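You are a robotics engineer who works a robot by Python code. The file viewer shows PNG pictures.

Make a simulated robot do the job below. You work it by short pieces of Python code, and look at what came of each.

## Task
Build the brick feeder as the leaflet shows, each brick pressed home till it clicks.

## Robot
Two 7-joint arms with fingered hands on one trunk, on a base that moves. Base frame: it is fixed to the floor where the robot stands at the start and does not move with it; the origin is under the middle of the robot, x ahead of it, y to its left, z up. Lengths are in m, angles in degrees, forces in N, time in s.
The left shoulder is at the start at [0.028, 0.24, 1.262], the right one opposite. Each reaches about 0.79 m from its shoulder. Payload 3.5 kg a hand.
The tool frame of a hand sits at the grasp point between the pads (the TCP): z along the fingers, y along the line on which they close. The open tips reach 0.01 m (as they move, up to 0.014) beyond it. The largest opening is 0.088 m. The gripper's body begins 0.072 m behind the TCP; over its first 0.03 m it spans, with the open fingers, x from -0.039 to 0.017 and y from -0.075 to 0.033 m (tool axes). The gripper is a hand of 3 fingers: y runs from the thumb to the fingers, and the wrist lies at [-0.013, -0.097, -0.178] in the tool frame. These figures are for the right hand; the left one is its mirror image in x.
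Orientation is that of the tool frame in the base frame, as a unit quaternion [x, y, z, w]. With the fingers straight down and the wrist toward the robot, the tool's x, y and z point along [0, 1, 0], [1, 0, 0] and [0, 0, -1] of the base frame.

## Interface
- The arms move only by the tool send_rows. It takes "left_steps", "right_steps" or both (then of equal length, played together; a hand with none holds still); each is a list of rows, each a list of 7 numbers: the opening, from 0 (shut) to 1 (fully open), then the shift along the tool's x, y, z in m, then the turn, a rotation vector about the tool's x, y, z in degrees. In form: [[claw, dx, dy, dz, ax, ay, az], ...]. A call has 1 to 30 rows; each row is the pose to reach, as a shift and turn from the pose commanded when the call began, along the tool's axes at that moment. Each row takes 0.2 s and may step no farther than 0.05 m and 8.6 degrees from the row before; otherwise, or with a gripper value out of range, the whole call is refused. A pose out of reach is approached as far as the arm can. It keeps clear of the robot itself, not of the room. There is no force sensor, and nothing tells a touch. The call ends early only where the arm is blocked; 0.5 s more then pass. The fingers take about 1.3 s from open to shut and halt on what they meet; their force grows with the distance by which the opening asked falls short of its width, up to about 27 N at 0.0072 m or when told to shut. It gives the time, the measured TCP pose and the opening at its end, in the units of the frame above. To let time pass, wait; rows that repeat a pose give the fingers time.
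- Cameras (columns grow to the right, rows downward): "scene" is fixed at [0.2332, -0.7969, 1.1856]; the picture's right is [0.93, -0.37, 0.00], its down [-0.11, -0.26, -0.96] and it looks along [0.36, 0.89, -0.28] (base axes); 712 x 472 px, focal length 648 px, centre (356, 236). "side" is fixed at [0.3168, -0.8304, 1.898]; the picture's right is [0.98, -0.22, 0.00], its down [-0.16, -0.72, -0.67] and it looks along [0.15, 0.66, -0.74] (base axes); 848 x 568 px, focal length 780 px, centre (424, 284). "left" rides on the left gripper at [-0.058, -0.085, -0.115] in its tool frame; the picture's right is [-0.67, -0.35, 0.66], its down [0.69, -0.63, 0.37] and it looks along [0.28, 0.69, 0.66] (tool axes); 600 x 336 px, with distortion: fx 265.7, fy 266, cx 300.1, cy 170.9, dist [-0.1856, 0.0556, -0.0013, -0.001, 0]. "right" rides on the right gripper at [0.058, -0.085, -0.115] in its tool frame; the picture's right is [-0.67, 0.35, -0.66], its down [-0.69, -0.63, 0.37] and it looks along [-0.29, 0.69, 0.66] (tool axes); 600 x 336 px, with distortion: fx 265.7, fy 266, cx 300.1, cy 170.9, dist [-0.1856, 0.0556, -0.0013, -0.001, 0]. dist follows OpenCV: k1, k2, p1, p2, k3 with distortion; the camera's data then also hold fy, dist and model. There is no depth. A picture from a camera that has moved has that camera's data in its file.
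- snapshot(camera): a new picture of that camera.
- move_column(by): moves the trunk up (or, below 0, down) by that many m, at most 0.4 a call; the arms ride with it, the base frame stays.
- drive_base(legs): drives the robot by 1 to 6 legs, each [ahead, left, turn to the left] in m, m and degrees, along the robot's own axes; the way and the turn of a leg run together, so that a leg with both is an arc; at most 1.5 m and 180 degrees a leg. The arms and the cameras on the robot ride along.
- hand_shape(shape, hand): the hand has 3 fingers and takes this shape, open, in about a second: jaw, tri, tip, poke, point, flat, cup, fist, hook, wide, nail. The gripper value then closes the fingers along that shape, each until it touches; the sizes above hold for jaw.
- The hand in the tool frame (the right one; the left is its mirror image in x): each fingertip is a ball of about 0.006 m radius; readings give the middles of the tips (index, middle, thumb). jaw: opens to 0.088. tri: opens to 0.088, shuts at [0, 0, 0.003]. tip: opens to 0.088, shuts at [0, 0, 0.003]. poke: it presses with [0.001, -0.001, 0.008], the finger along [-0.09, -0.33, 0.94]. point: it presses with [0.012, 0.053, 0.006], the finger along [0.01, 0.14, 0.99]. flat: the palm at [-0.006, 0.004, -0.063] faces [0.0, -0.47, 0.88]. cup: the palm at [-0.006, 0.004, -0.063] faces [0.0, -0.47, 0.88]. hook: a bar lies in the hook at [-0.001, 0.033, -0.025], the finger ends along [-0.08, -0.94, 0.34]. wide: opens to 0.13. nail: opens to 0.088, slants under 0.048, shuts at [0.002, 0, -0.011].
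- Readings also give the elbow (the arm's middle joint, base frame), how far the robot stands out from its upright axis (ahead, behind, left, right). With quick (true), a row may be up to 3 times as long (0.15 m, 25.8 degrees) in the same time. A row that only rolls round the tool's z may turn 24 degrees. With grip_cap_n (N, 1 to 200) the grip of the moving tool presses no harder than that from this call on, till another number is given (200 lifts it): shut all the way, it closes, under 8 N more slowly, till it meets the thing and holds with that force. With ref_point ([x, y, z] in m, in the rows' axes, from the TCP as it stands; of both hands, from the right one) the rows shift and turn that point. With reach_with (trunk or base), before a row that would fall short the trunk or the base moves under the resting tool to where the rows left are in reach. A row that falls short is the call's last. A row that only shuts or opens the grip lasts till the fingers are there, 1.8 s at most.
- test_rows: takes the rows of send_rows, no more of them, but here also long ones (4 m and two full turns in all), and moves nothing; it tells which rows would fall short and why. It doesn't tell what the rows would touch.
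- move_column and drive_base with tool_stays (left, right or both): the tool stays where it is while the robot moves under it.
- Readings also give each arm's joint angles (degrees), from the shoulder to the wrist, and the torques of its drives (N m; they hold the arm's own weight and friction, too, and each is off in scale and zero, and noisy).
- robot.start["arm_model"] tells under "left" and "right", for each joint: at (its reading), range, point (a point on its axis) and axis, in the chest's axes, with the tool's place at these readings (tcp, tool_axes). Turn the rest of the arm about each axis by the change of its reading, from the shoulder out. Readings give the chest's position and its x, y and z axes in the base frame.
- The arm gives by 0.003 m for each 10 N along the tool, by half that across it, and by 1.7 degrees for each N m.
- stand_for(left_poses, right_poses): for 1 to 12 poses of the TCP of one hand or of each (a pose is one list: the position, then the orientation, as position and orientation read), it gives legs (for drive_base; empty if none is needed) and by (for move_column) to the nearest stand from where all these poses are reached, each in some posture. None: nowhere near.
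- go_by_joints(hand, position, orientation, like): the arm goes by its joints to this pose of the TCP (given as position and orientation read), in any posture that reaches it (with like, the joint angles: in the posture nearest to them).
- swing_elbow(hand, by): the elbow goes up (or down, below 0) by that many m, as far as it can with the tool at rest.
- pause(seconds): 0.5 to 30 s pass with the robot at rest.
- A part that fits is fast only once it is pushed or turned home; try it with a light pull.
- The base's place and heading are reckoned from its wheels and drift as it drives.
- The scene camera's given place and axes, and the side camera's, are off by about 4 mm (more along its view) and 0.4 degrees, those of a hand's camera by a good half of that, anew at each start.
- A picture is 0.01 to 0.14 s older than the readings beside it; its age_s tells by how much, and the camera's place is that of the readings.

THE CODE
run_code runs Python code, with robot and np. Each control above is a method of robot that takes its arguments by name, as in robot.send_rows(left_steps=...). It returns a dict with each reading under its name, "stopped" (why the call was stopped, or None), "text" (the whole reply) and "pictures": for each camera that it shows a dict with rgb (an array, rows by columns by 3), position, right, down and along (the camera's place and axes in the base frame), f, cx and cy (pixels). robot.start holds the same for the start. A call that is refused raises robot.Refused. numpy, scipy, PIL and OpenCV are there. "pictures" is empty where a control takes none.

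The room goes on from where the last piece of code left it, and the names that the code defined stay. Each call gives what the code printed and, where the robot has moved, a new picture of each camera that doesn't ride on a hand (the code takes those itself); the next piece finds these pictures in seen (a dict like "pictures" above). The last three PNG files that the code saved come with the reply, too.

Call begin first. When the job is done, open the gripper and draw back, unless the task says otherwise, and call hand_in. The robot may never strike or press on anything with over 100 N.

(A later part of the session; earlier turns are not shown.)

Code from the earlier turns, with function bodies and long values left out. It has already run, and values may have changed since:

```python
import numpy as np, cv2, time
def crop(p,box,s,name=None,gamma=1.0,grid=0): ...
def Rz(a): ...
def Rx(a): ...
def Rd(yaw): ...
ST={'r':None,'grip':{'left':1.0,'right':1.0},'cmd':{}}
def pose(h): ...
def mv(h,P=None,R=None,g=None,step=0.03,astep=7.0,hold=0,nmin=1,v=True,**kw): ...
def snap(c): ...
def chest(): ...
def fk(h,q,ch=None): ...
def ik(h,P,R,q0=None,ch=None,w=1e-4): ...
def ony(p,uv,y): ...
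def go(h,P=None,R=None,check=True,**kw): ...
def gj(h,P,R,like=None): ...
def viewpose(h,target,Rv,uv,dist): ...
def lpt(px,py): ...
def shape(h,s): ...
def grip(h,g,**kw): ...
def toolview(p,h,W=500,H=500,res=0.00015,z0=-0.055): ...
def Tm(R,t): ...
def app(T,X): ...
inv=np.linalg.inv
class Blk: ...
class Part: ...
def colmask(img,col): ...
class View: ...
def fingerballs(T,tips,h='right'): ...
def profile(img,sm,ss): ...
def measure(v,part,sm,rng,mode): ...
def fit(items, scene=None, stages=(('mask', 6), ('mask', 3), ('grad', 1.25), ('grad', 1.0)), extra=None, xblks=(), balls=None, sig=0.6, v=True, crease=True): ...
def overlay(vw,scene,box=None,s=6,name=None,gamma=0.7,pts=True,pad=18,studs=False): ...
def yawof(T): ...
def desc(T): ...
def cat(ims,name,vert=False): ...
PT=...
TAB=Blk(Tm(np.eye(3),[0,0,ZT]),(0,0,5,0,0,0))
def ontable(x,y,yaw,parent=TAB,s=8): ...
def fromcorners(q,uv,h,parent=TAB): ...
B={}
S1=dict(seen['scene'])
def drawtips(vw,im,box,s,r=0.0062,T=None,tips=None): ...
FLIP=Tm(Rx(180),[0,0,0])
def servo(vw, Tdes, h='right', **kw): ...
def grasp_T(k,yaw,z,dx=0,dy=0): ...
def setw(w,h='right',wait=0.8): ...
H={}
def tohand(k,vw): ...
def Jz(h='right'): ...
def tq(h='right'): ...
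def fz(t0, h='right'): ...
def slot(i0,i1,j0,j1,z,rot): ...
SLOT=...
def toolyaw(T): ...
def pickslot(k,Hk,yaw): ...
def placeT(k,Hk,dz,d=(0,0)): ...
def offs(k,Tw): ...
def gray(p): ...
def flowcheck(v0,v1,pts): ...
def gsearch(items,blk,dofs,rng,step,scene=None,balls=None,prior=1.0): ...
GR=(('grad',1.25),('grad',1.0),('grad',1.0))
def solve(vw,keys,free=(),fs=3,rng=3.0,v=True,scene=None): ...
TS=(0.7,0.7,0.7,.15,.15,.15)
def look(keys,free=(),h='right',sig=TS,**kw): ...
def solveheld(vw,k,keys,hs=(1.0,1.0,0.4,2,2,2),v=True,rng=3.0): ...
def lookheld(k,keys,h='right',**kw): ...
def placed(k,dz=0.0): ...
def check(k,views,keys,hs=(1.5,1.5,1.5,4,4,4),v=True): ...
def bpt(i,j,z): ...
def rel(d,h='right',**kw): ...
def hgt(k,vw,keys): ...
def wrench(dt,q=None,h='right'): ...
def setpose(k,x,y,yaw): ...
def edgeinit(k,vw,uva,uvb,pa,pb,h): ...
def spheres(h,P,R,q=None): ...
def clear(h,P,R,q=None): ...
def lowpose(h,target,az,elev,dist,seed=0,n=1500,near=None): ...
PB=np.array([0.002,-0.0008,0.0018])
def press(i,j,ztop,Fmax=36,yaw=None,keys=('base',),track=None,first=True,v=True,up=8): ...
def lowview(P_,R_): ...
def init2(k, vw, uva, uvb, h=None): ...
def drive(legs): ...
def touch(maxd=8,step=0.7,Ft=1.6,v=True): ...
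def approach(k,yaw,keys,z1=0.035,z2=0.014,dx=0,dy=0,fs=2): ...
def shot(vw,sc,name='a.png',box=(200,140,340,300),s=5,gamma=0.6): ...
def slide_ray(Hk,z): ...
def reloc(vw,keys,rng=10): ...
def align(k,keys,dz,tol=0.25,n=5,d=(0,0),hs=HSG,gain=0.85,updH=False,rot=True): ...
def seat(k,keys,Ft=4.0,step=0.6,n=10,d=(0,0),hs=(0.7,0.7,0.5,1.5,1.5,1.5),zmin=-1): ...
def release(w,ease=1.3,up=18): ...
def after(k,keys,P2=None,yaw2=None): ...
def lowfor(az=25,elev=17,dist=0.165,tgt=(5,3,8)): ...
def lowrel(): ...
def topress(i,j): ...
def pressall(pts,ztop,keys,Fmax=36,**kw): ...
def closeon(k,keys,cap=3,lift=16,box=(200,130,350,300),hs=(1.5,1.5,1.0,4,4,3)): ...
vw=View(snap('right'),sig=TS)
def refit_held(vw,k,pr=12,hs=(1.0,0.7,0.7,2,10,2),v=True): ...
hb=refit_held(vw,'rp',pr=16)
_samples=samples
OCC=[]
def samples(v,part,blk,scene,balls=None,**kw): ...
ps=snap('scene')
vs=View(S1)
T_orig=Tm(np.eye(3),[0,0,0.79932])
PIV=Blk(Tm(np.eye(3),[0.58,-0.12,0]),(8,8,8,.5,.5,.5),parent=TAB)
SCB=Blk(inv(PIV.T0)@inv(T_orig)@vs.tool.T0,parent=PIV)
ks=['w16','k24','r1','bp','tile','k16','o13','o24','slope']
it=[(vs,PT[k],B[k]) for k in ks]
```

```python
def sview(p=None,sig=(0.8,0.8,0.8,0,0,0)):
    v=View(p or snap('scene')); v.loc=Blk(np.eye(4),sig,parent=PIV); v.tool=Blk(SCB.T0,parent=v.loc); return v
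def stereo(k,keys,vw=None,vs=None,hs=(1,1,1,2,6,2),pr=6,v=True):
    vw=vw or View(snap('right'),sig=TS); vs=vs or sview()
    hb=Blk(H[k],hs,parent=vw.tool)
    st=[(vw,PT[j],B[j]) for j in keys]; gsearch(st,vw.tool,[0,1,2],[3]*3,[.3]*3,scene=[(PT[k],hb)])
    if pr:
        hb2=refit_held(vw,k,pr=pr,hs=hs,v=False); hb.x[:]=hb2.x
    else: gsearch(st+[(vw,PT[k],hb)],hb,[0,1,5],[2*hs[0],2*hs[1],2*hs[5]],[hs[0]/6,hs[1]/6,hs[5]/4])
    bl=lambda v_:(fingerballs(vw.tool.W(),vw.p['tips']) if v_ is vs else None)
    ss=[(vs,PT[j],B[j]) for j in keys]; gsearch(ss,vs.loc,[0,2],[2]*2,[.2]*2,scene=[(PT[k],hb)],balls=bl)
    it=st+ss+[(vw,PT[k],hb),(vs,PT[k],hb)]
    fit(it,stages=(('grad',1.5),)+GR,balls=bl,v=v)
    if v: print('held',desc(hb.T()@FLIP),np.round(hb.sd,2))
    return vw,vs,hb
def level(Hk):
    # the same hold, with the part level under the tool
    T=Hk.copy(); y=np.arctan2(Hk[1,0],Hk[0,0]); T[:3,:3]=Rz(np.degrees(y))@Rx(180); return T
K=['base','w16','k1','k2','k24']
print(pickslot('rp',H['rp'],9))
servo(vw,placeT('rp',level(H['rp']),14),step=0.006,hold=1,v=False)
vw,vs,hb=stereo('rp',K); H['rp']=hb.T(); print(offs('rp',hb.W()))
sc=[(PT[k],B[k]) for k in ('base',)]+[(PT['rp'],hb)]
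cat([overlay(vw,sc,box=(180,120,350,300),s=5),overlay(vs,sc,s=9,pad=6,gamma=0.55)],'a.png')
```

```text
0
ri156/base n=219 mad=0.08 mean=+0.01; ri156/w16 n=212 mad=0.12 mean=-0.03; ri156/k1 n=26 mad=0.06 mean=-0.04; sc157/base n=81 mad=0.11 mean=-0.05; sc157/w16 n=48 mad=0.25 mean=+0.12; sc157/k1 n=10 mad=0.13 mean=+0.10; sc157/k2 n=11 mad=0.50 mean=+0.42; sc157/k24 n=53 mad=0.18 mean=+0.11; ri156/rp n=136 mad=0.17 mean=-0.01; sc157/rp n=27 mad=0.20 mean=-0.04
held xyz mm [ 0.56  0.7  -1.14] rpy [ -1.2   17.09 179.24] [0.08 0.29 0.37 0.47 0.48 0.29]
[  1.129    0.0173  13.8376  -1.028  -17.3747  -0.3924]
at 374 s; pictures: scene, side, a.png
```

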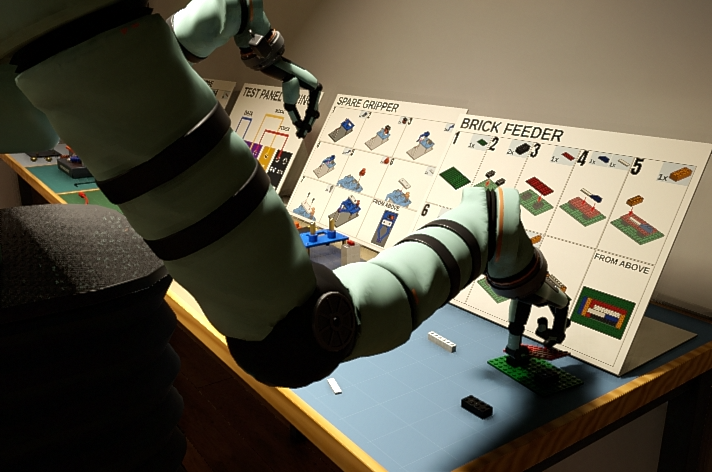

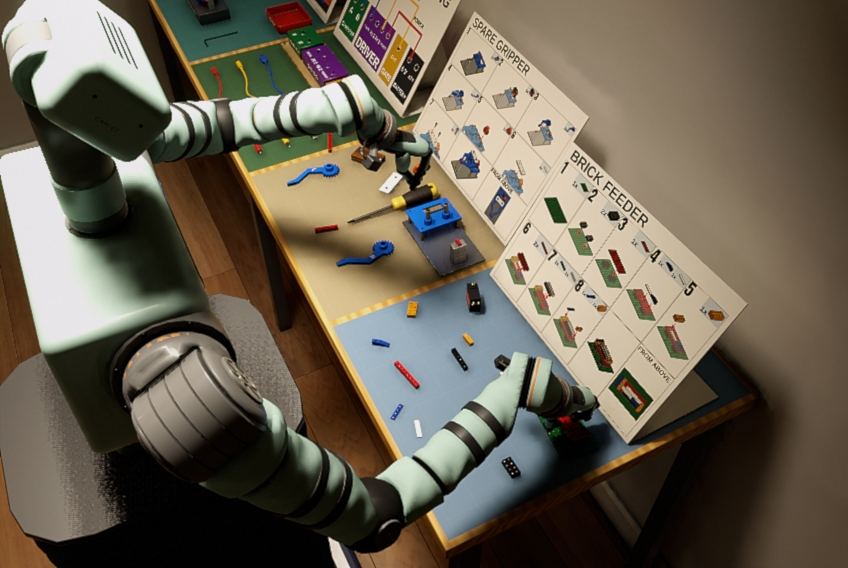

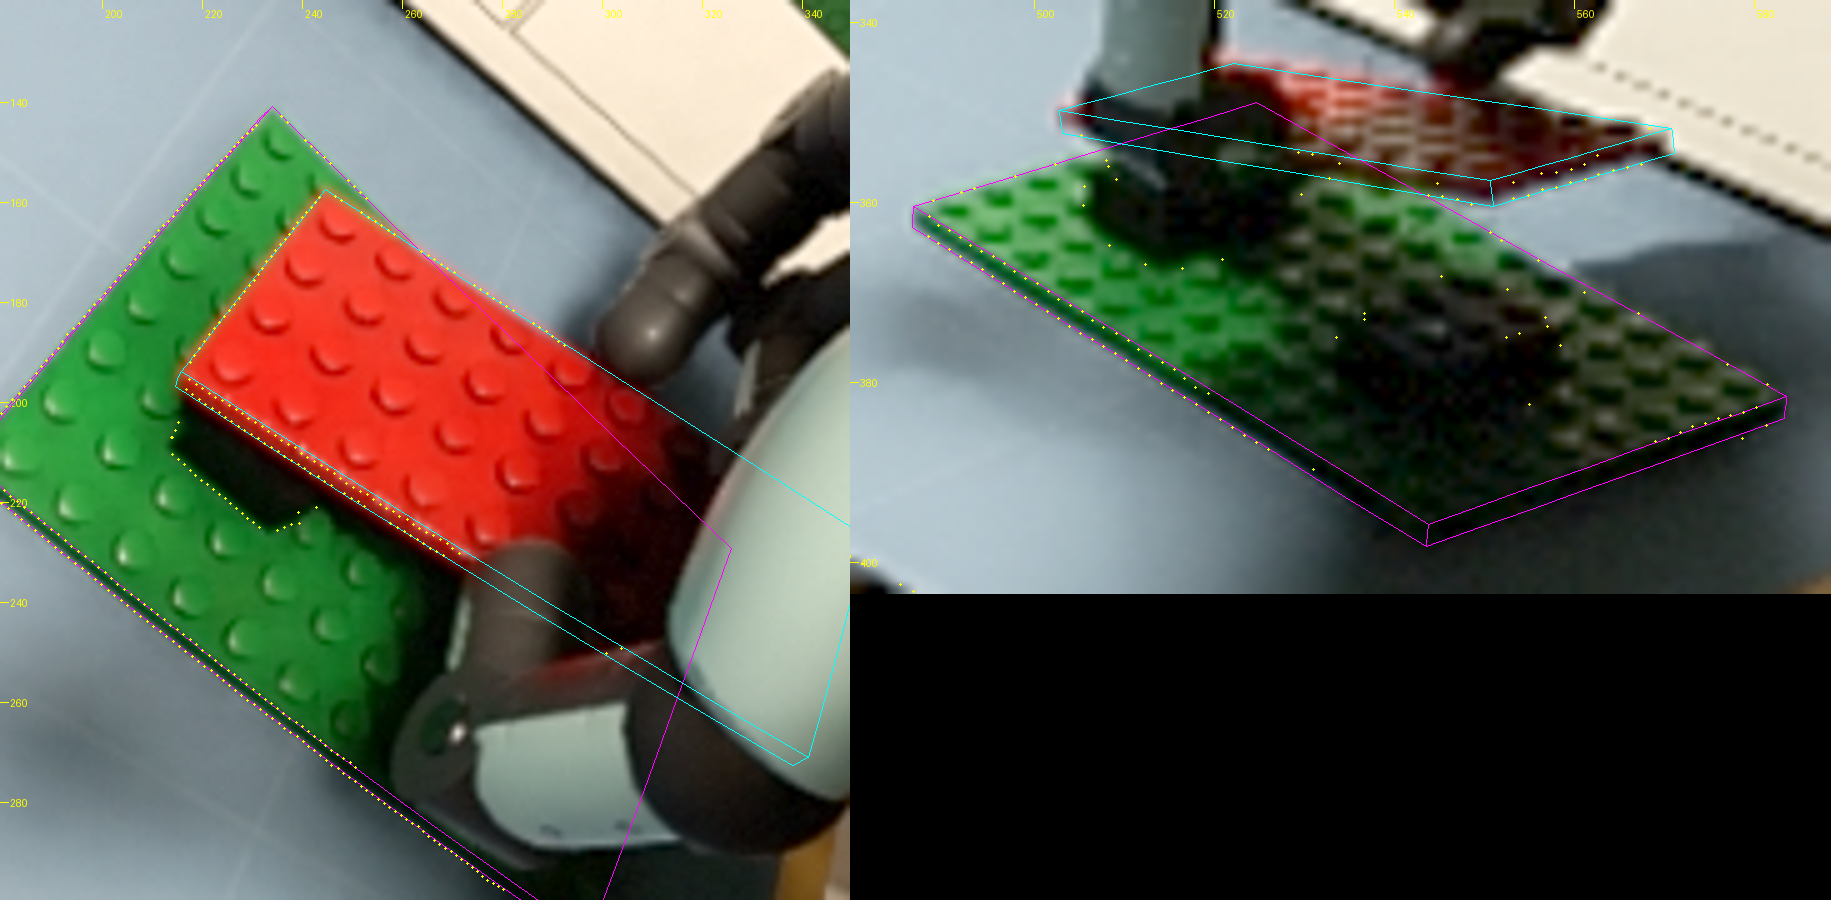

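```python
def pivot_offs(k,hb,zp=0.0025):
    o=offs(k,hb.W()); p=app(inv(B['base'].W())@hb.W(),np.array([0,0,zp]))-SLOT[k][:3,3]-[0,0,zp]; o[:3]=p*1000; return o
t0=tq()
for i in range(7):
    o=pivot_offs('rp',hb)
    if o[2]<3.6: break
    pc,Rc=ST['cmd']['right']
    d=B['base'].W()[:3,:3]@np.array([-0.7*o[0],-0.7*o[1],-min(2.0,max(0.8,o[2]-3.0))])
    mv('right',pc+d*1e-3,Rz(-0.5*o[5])@Rc,step=0.001,hold=2,v=False)
    vw,vs,hb=stereo('rp',K,v=False); H['rp']=hb.T()
    print(np.round(pivot_offs('rp',hb),2),desc(hb.T()@FLIP),'F',round(fz(t0),1),ST['r']['right_grip_width'],np.round(vw.tool.x[:3],1))
sc=[(PT[k],B[k]) for k in ('base',)]+[(PT['rp'],hb)]
cat([overlay(vw,sc,box=(180,120,350,300),s=5),overlay(vs,sc,s=9,pad=6,gamma=0.55)],'a.png')
```

```text
[ -0.81   0.32  10.83  -0.65 -17.96  -0.53] xyz mm [ 0.53  0.93 -0.9 ] rpy [ -0.82  17.77 179.43] F -0.1 0.0258 [-1.8 -0.6  0.8]
[ -0.7   -1.45   9.71   1.96 -16.45  -0.71] xyz mm [ 0.86  0.07 -1.2 ] rpy [  1.9   16.21 180.  ] F 0.5 0.0259 [-2.4 -1.  -0.6]
[  0.49  -0.38   7.86   2.18 -12.88  -0.15] xyz mm [ 1.04  0.08 -1.49] rpy [  2.01  12.77 179.95] F 0.3 0.0259 [-1.2  0.7 -0.2]
[ 1.05  0.1   6.34  2.26 -9.99  0.16] xyz mm [ 1.14  0.12 -1.62] rpy [  2.02   9.94 179.6 ] F 0.4 0.0257 [-2.1 -0.6  1.2]
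[-0.28 -0.14  4.46  1.76 -6.44  0.94] xyz mm [ 1.22  0.12 -1.76] rpy [  1.5    6.43 178.81] F 1.6 0.026 [-0.4  0.7  1.6]
[ 0.11 -0.11  3.06  0.47 -4.48  0.42] xyz mm [ 0.89  0.2  -1.99] rpy [  0.2    4.5  178.58] F 2.6 0.0257 [-1.9 -1.  -0.4]
at 380 s; pictures: scene, side, a.png
```

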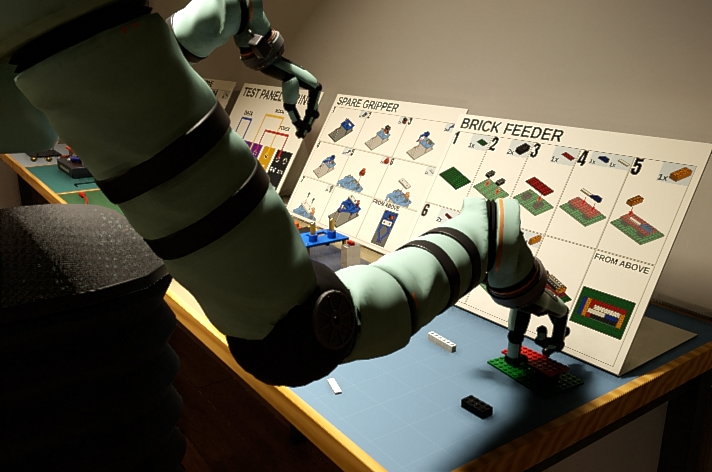

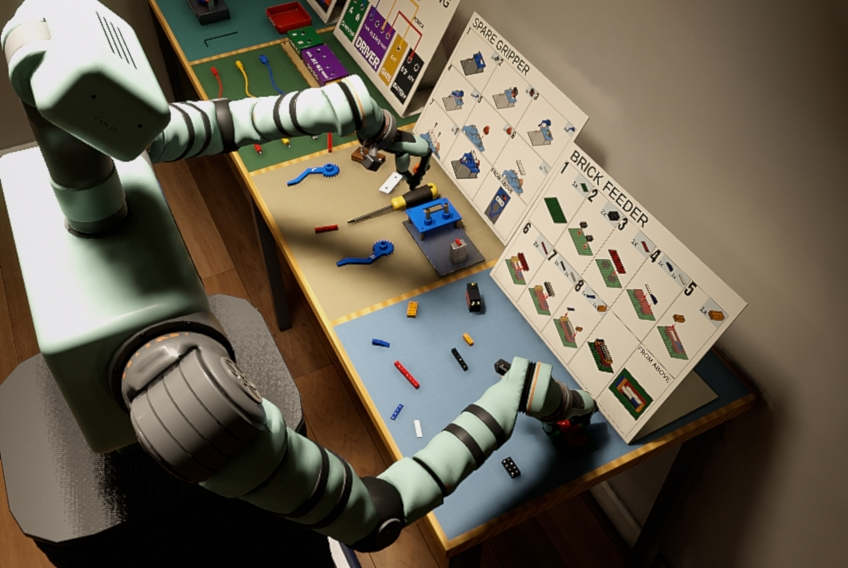

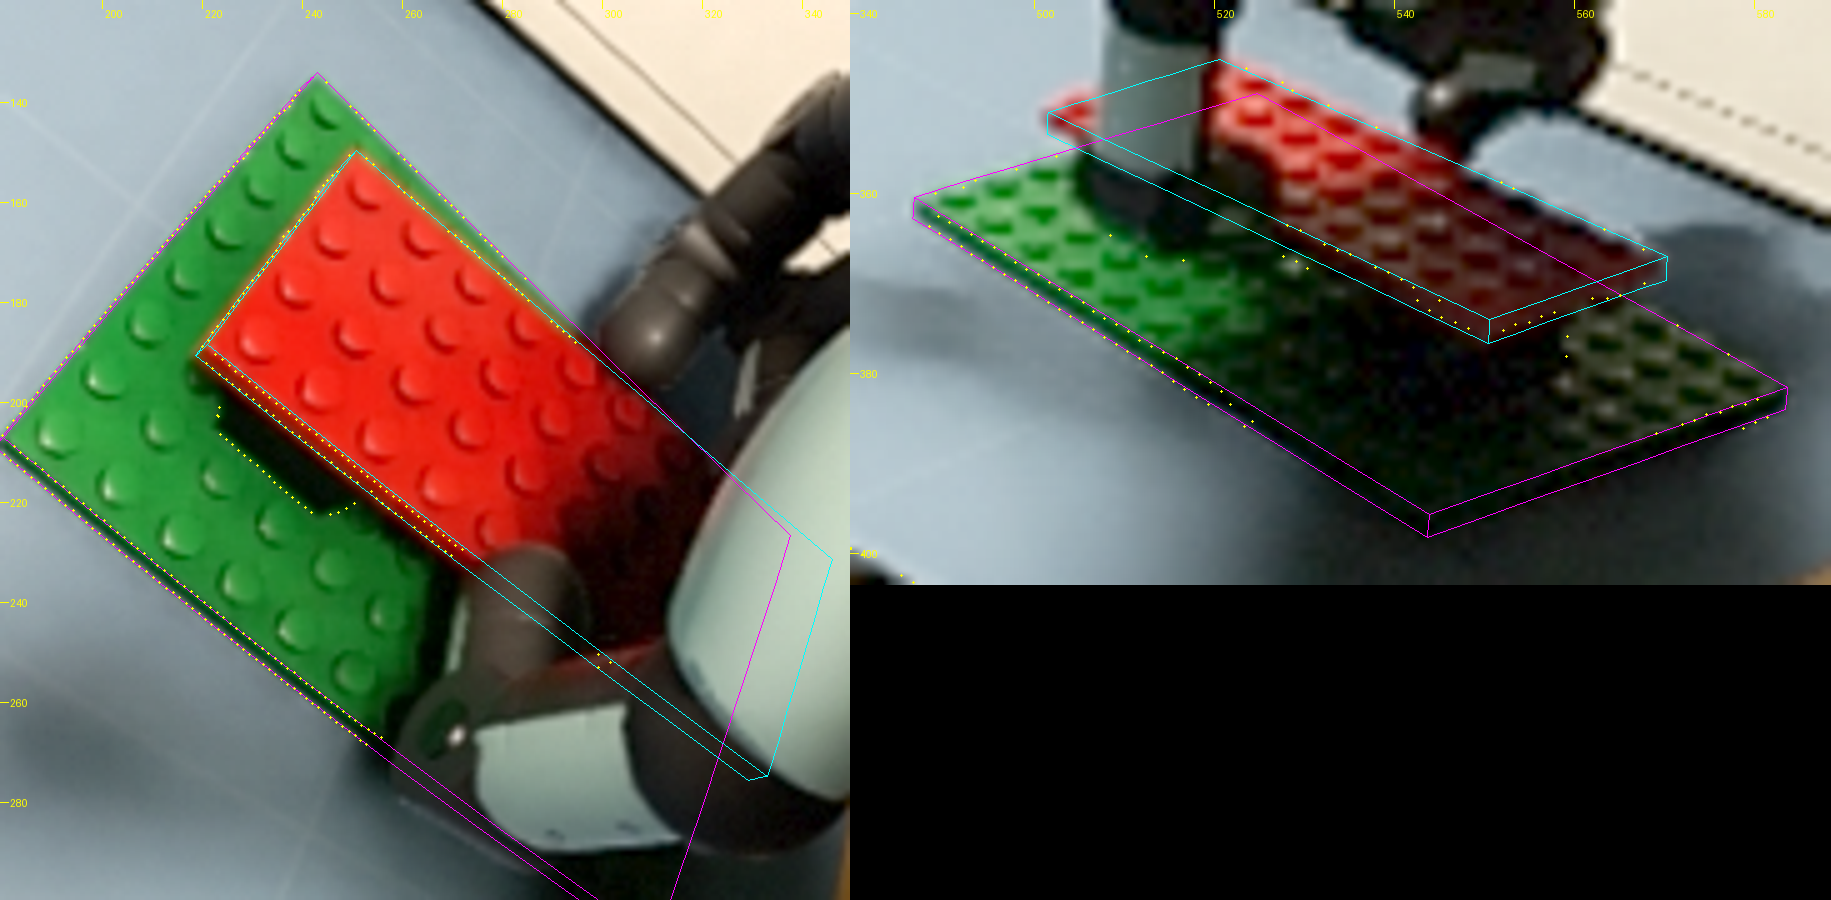

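```python
K=['base','k1','k2']
for i in range(5):
    o=pivot_offs('rp',hb); pc,Rc=ST['cmd']['right']
    d=B['base'].W()[:3,:3]@np.array([-0.5*o[0],-0.5*o[1],-0.7])
    mv('right',pc+d*1e-3,Rz(-0.4*o[5])@Rc,step=0.001,hold=2,v=False)
    vw,vs,hb=stereo('rp',K,v=False,pr=4); H['rp']=hb.T(); F=fz(t0)
    print(np.round(pivot_offs('rp',hb),2),desc(hb.T()@FLIP),'F',round(F,1),ST['r']['right_grip_width'],np.round(vw.tool.x[:3],1),np.round(vs.loc.x[:3],1))
    if F>5.5 or pivot_offs('rp',hb)[2]<1.3: break
sc=[(PT[k],B[k]) for k in ('base',)]+[(PT['rp'],hb)]
cat([overlay(vw,sc,box=(180,120,350,300),s=5),overlay(vs,sc,s=9,pad=6,gamma=0.55)],'a.png')
```

```text
[ 0.38  0.11  2.08  0.19 -2.71  0.66] xyz mm [ 0.77  0.79 -1.26] rpy [ -0.01   2.86 178.48] F 3.0 0.0257 [-1.4 -0.6 -0.3] [-0.2  0.4  0.2]
[ 0.29  0.17  0.8   0.45 -1.08  0.23] xyz mm [ 0.72  0.83 -1.14] rpy [  0.3    1.07 178.87] F 1.3 0.0256 [-1.3 -0.6 -0.4] [0.  0.1 0.1]
at 382 s; pictures: scene, side, a.png
```

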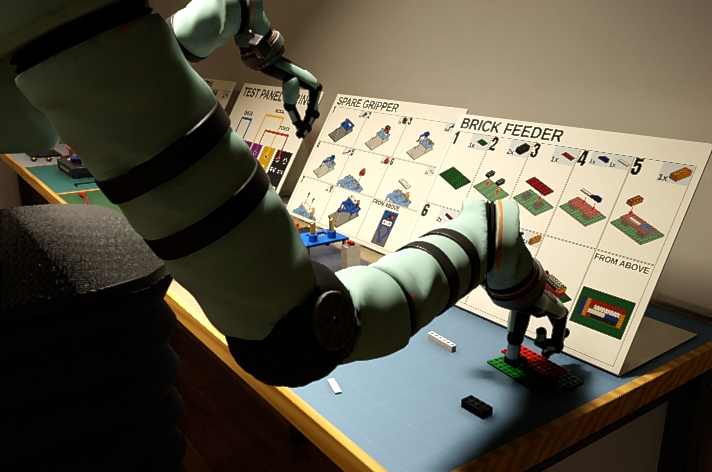

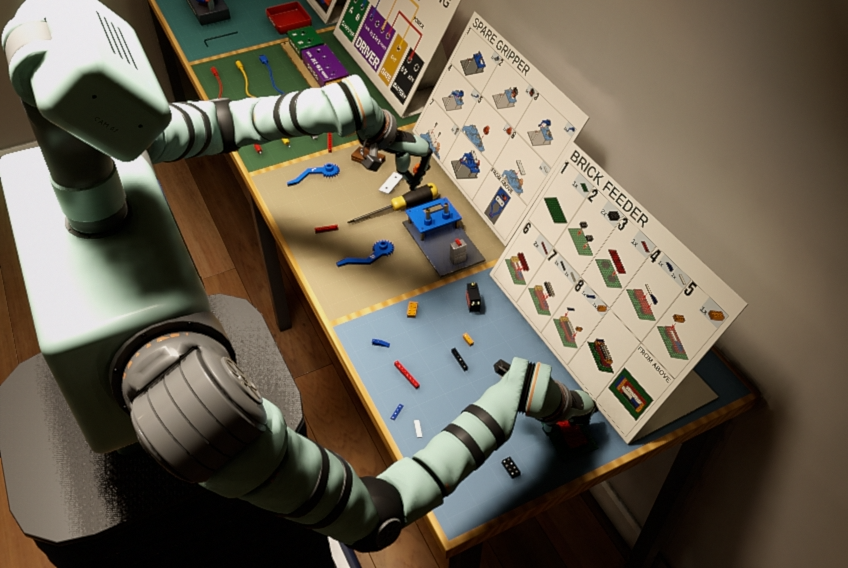

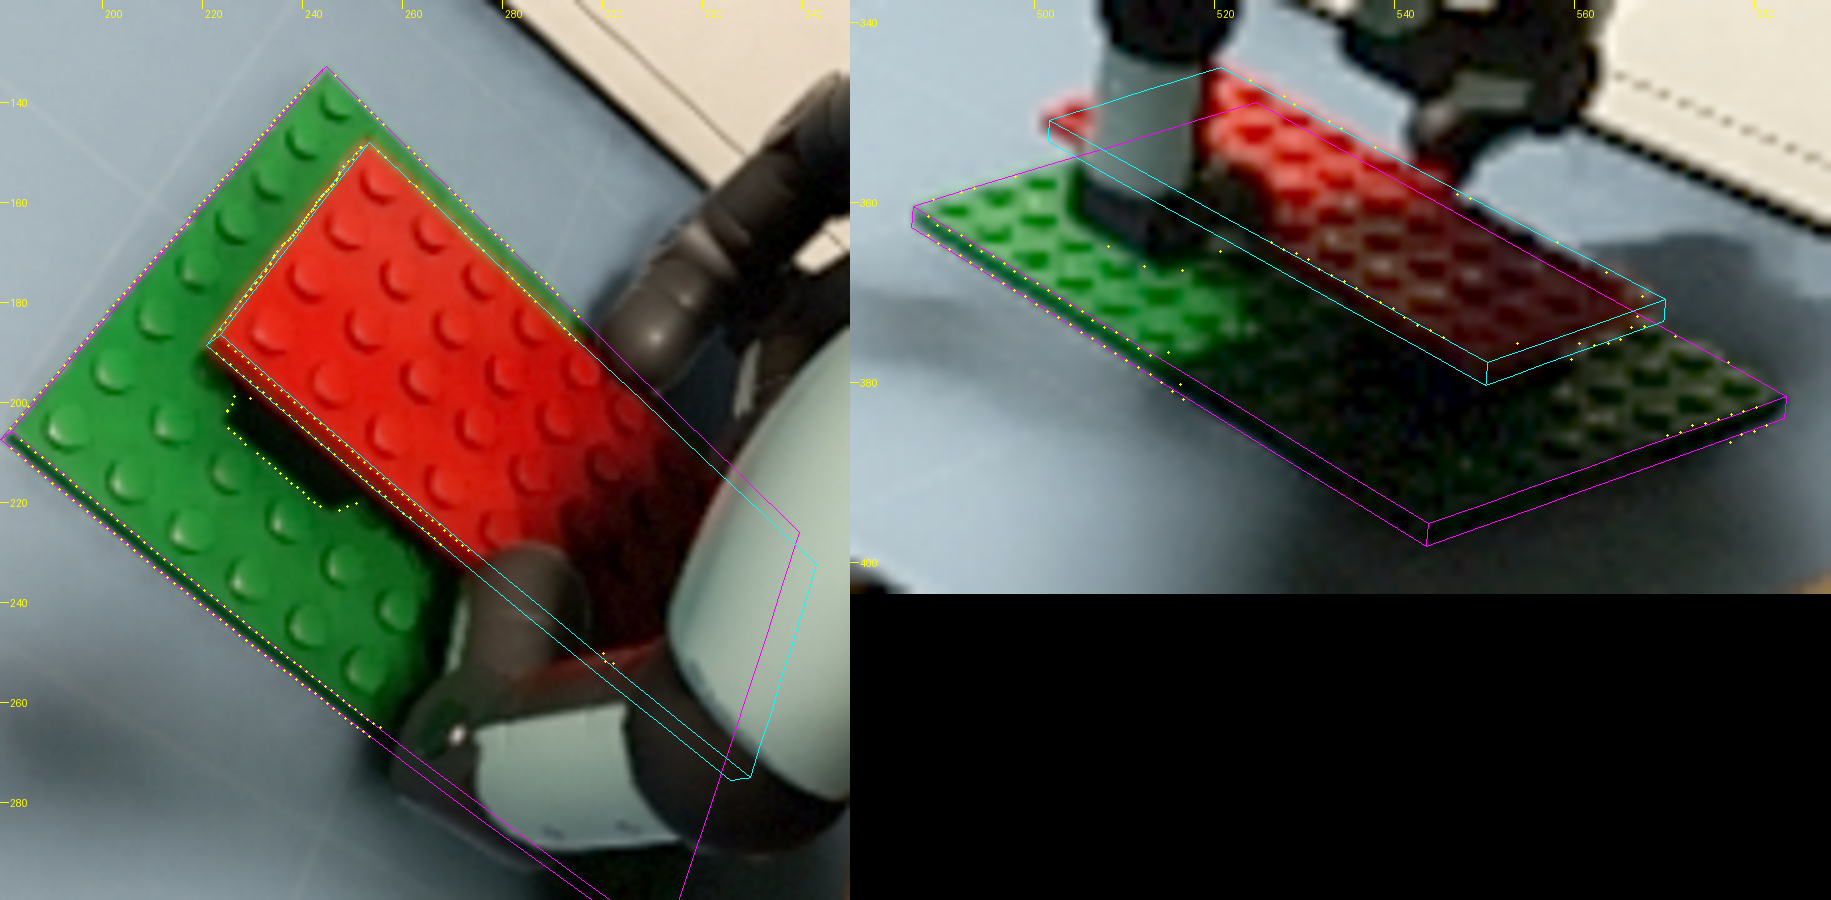

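```python
rel([0,0,-0.6],hold=2); print(fz(t0))
release(0.044,ease=0,up=25)
placed('rp',1.2)
va=look(['base','k1','w16'],free=['base'],fs=1.5,scene=[(PT['rp'],B['rp'])])
shape('right','poke')
vl=lowview(*lowrel())
b=check('rp',[vl,va],['base','k1','k2','w16'],hs=(1.5,1.5,1.5,3,2,2))
sc=[(PT[k],B[k]) for k in ('k1','k2')]+[(PT['rp'],b)]
cat([overlay(vl,sc,s=7,pad=10),overlay(va,sc,s=6,pad=10)],'a.png')
```

```text
1.450181468086921
grip right 0.0431 [[0.0014, 0.0281, -0.0111], [-0.0075, -0.0031, -0.0418], [0.0004, -0.0289, -0.0109]] None
0.0431 [[0.0014, 0.0281, -0.0111], [-0.0073, -0.0031, -0.0392], [0.0004, -0.0289, -0.0109]]
ri174/base n=215 mad=0.07 mean=+0.02; ri174/k1 n=21 mad=0.06 mean=-0.06; ri174/w16 n=187 mad=0.10 mean=-0.00
tool xyz mm [ 695.07 -214.33  836.43] rpy [179.89   0.09  98.  ] corr [-0.83 -0.83  0.23  0.01 -0.03 -0.12]
base world xyz mm [ 695.67 -212.72  799.32] rpy [  0.     0.   -80.77] | in tool xyz mm [ 1.56  0.75 37.11] rpy [ -0.1   -0.09 178.76]
ri175/base n=299 mad=0.16 mean=-0.04; ri175/k1 n=17 mad=0.20 mean=-0.20; ri175/k2 n=16 mad=0.23 mean=-0.23; ri174/base n=215 mad=0.07 mean=+0.01; ri174/k1 n=21 mad=0.07 mean=-0.07; ri174/w16 n=185 mad=0.10 mean=+0.00; ri175/rp n=213 mad=0.47 mean=-0.17; ri174/rp n=160 mad=0.13 mean=+0.02
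rp offs [ 0.02 -1.49  1.58 -0.11  0.11 -0.34] sd [0.08 0.13 0.11 0.2  0.15 0.23]
at 393 s; pictures: scene, side, a.png
```

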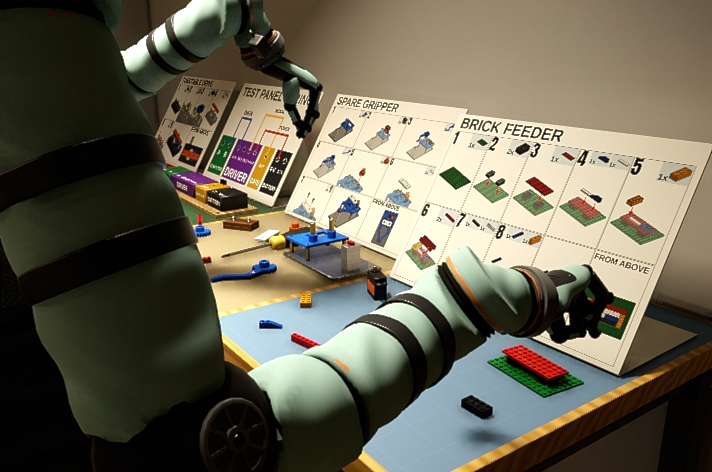

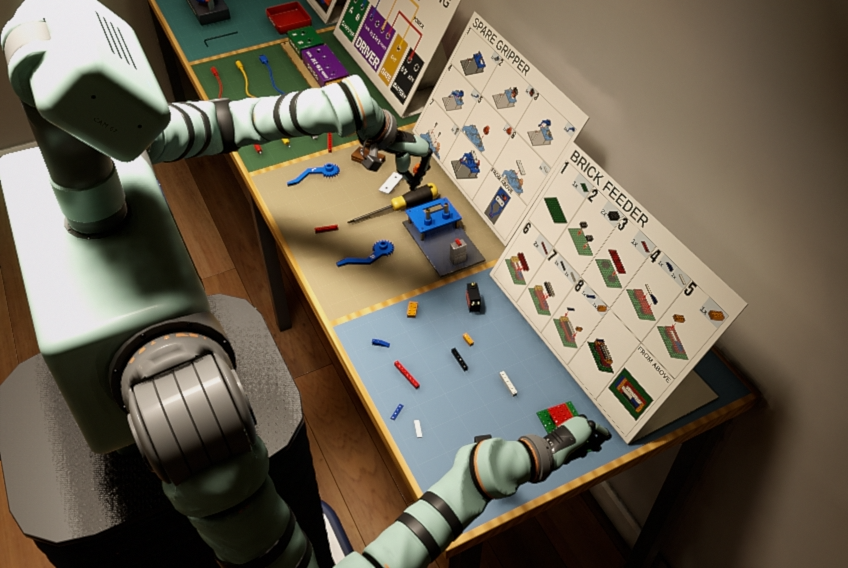

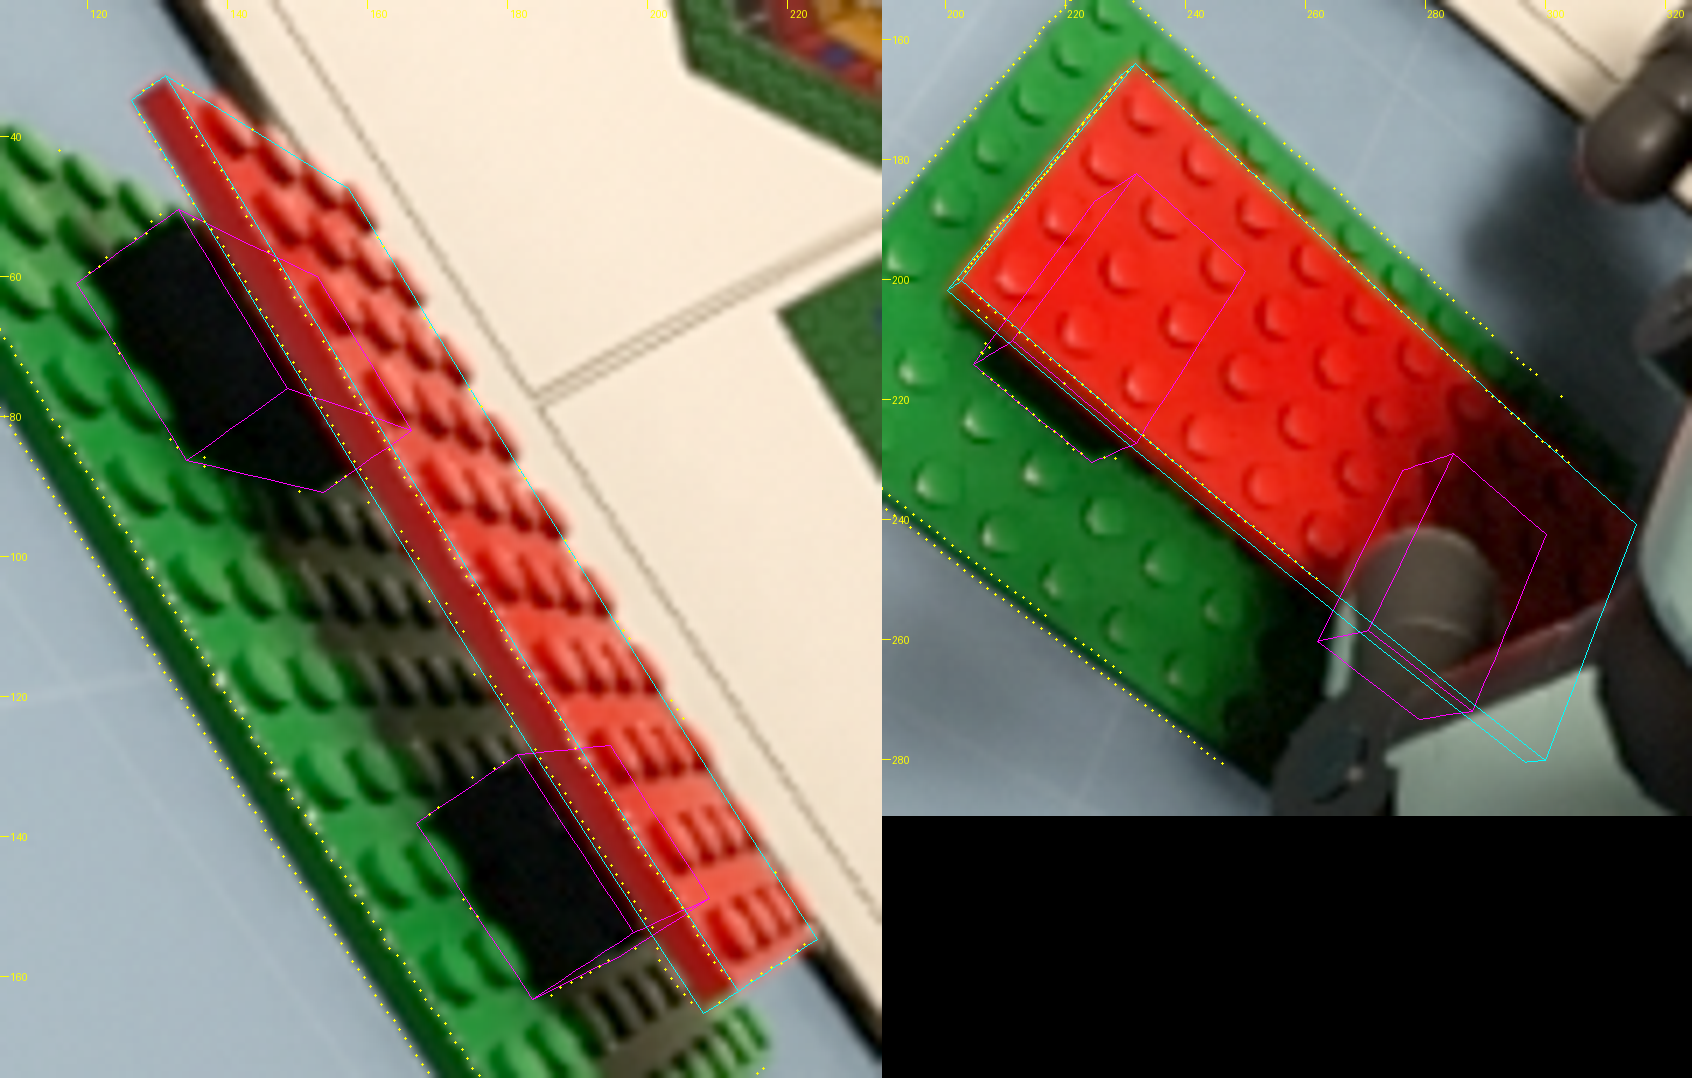

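```python
go('right',bpt(9,4,62)+[0,-0.02,0],Rd(75),hold=1,v=False); vc=View(snap('right'),sig=TS)
vs=sview()
B['rp']=Blk(b.T(),parent=B['base'])
b=check('rp',[vl,va,vc],['base','k1','k2','w16'],hs=(1.0,1.0,1.0,2,2,2))
sc=[(PT[k],B[k]) for k in ('base',)]+[(PT['rp'],b)]
cat([overlay(vc,sc,s=7,pad=10),overlay(vs,sc,s=9,pad=6)],'a.png')
```

```text
ri175/base n=299 mad=0.17 mean=-0.05; ri175/k1 n=15 mad=0.16 mean=-0.16; ri175/k2 n=17 mad=0.20 mean=-0.19; ri174/base n=215 mad=0.08 mean=+0.00; ri174/k1 n=20 mad=0.06 mean=-0.06; ri174/w16 n=187 mad=0.10 mean=+0.01; ri176/base n=181 mad=0.08 mean=-0.01; ri176/k1 n=11 mad=0.09 mean=-0.04; ri176/k2 n=12 mad=0.08 mean=+0.04; ri176/w16 n=56 mad=0.19 mean=-0.16; ri175/rp n=192 mad=0.30 mean=-0.08; ri174/rp n=131 mad=0.10 mean=+0.07; ri176/rp n=148 mad=0.10 mean=+0.02
rp offs [ 0.06 -1.74  1.91 -0.15 -0.26 -0.64] sd [0.07 0.09 0.09 0.17 0.12 0.15]
at 395 s; pictures: scene, side, a.png
```

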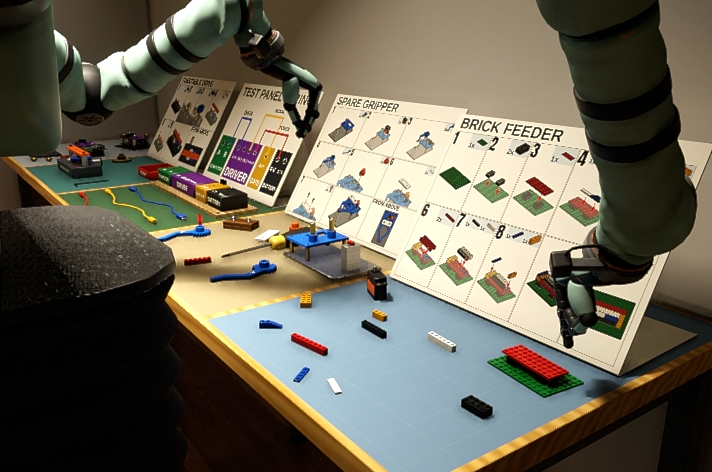

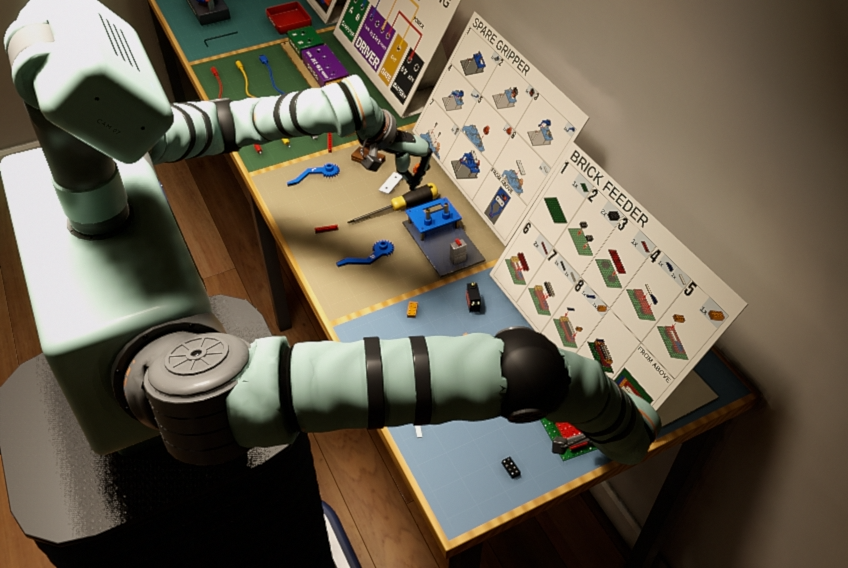

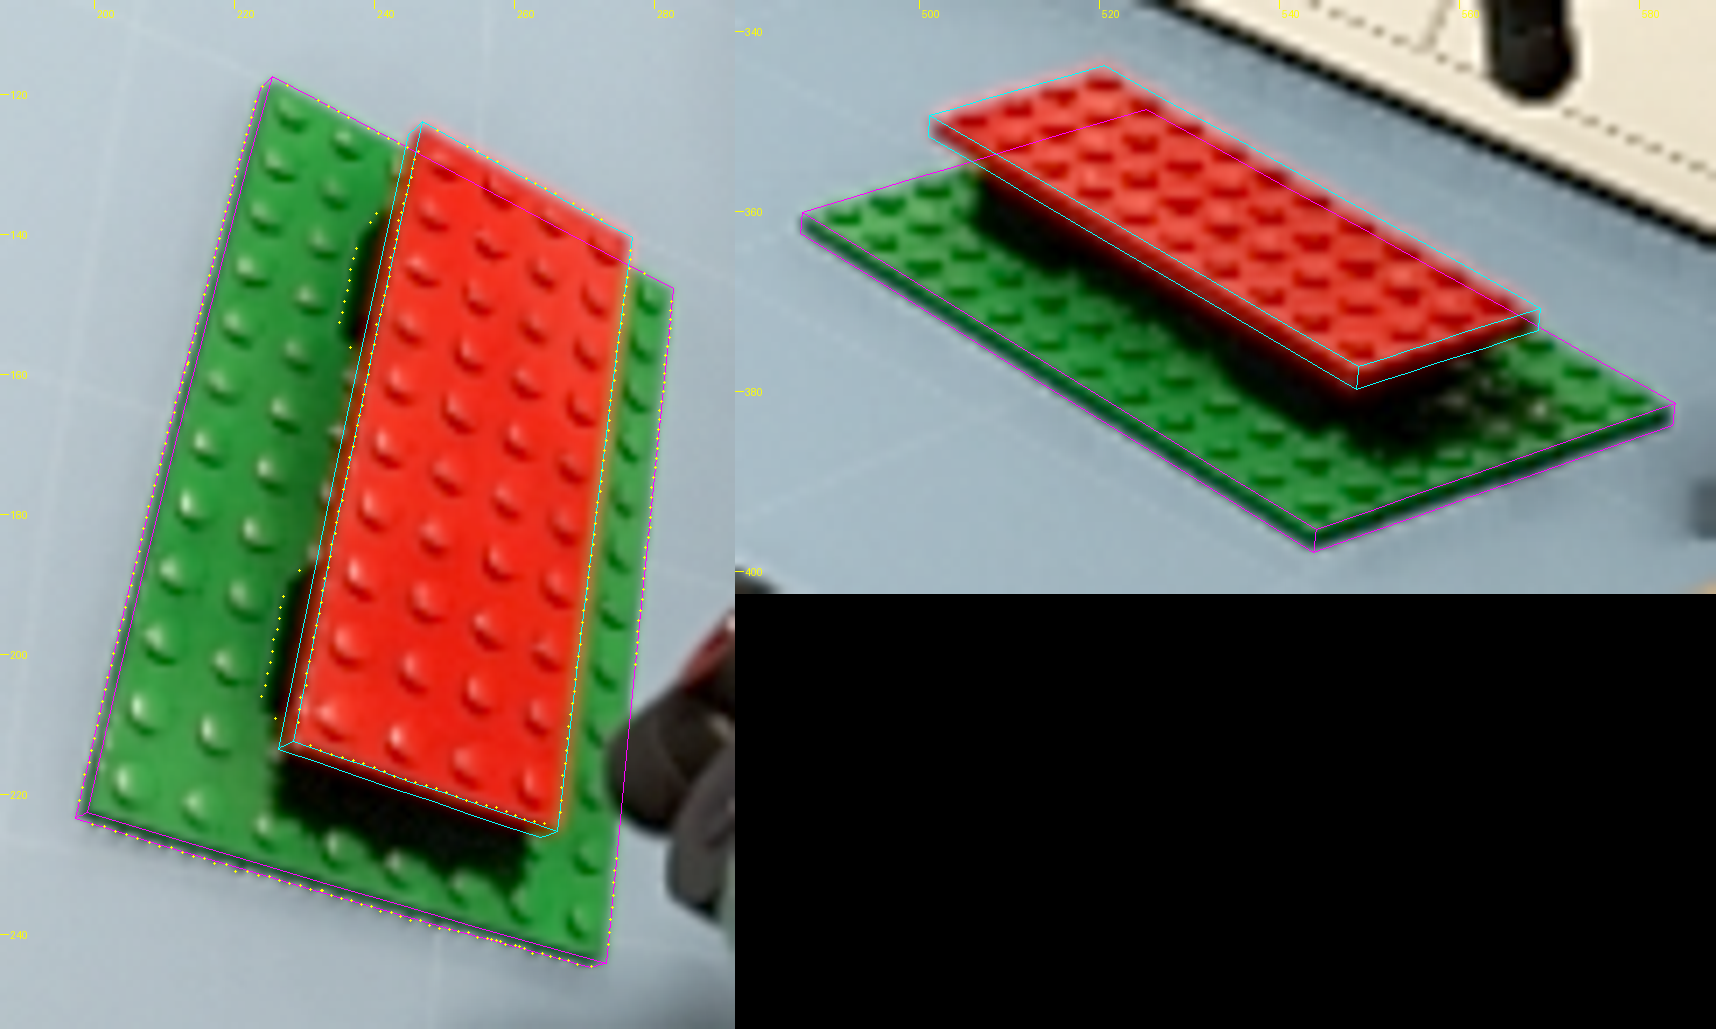

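```python
def track(k,keys,hs=(0.8,0.8,0.3,0.3,0.3,1.0),usescene=True,vw=None):
    vw=vw or View(snap('right'),sig=TS); b=Blk(B[k].T(),hs,parent=B[k].parent)
    st=[(vw,PT[j],B[j]) for j in keys]; gsearch(st,vw.tool,[0,1,2],[3]*3,[.3]*3,scene=[(PT[k],b)])
    it=st+[(vw,PT[k],b)]; bl=None; vs=None
    if usescene:
        vs=sview(sig=(1.5,1.5,0.8,0,0,0)); bl=lambda v_:(fingerballs(vw.tool.W(),vw.p['tips']) if v_ is vs else None)
        ss=[(vs,PT[j],B[j]) for j in keys]; gsearch(ss,vs.loc,[0,1],[3]*2,[.2]*2,scene=[(PT[k],b)],balls=bl); it+=ss+[(vs,PT[k],b)]
    gsearch(it,b,[0,1,5],[2*hs[0],2*hs[1],2*hs[5]],[hs[0]/6,hs[1]/6,hs[5]/6],balls=bl)
    fit(it,stages=GR,balls=bl,v=False); B[k]=Blk(b.T(),parent=B[k].parent)
    return vw,vs,offs(k,b.W())
print(clear('right',*pose('right'),ST['r']['right_joint angles']))
yb=yawof(B['base'].W())+90; Rp=Rd(yb)
go('right',bpt(8.5,0,50),Rp)
print(clear('right',*pose('right'),ST['r']['right_joint angles']))
K=['base','k1','k2']
Tb=inv(B['base'].W())@b.W(); Tb[2,3]=0.0128+0.0017; Tb[:3,:3]=Rz(yawof(Tb)); B['rp']=Blk(Tb,parent=B['base'])
def ballto(i,j,z,Rp): return Tm(Rp,bpt(i,j,z)-Rp@PB)
vw,vs,o=track('rp',K); print(o)
# ball 4 mm clear of the near edge (edge at j=1.5 less 1.6 mm)
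servo(vw,ballto(8.5,1.5-(1.6+6.5+3.5)/8,16.6,Rp),step=0.006,hold=1)
vw,vs,o=track('rp',K); print(o, app(inv(B['base'].W())@vw.tool.W(),PB)*1000)
sc=[(PT['base'],B['base']),(PT['rp'],B['rp'])]
cat([shot(vw,sc,None,box=(160,90,350,280)),overlay(vs,sc,s=9,pad=6,gamma=0.55)],'a.png')
```

```text
[0.0492 0.0735 0.01  ]
right pos [ 0.6704 -0.2428  0.8517] err mm [-1.5 -1.9  2.4] rot err [ 0.01 -0.16 -0.15] w 0.0 q [60.6, 53.4, -88.5, 93.2, 44.0, -59.6, 106.1] stopped None
[ 0.0377  0.08   -0.0016]
[-0.0276 -1.5074  1.5829  0.0161 -0.0536 -0.3988]
right pos [ 0.6759 -0.2431  0.8176] err mm [ 0.3 -1.9  2.5] rot err [ 0.16 -0.25 -0.15] w 0.0 q [57.6, 49.4, -88.5, 86.3, 40.2, -55.4, 104.9] stopped None
[-0.0363 -1.0435  1.4777 -0.1336 -0.0818 -0.3574] [ 23.4162 -27.3782  16.3478]
at 400 s; pictures: scene, side, a.png
```

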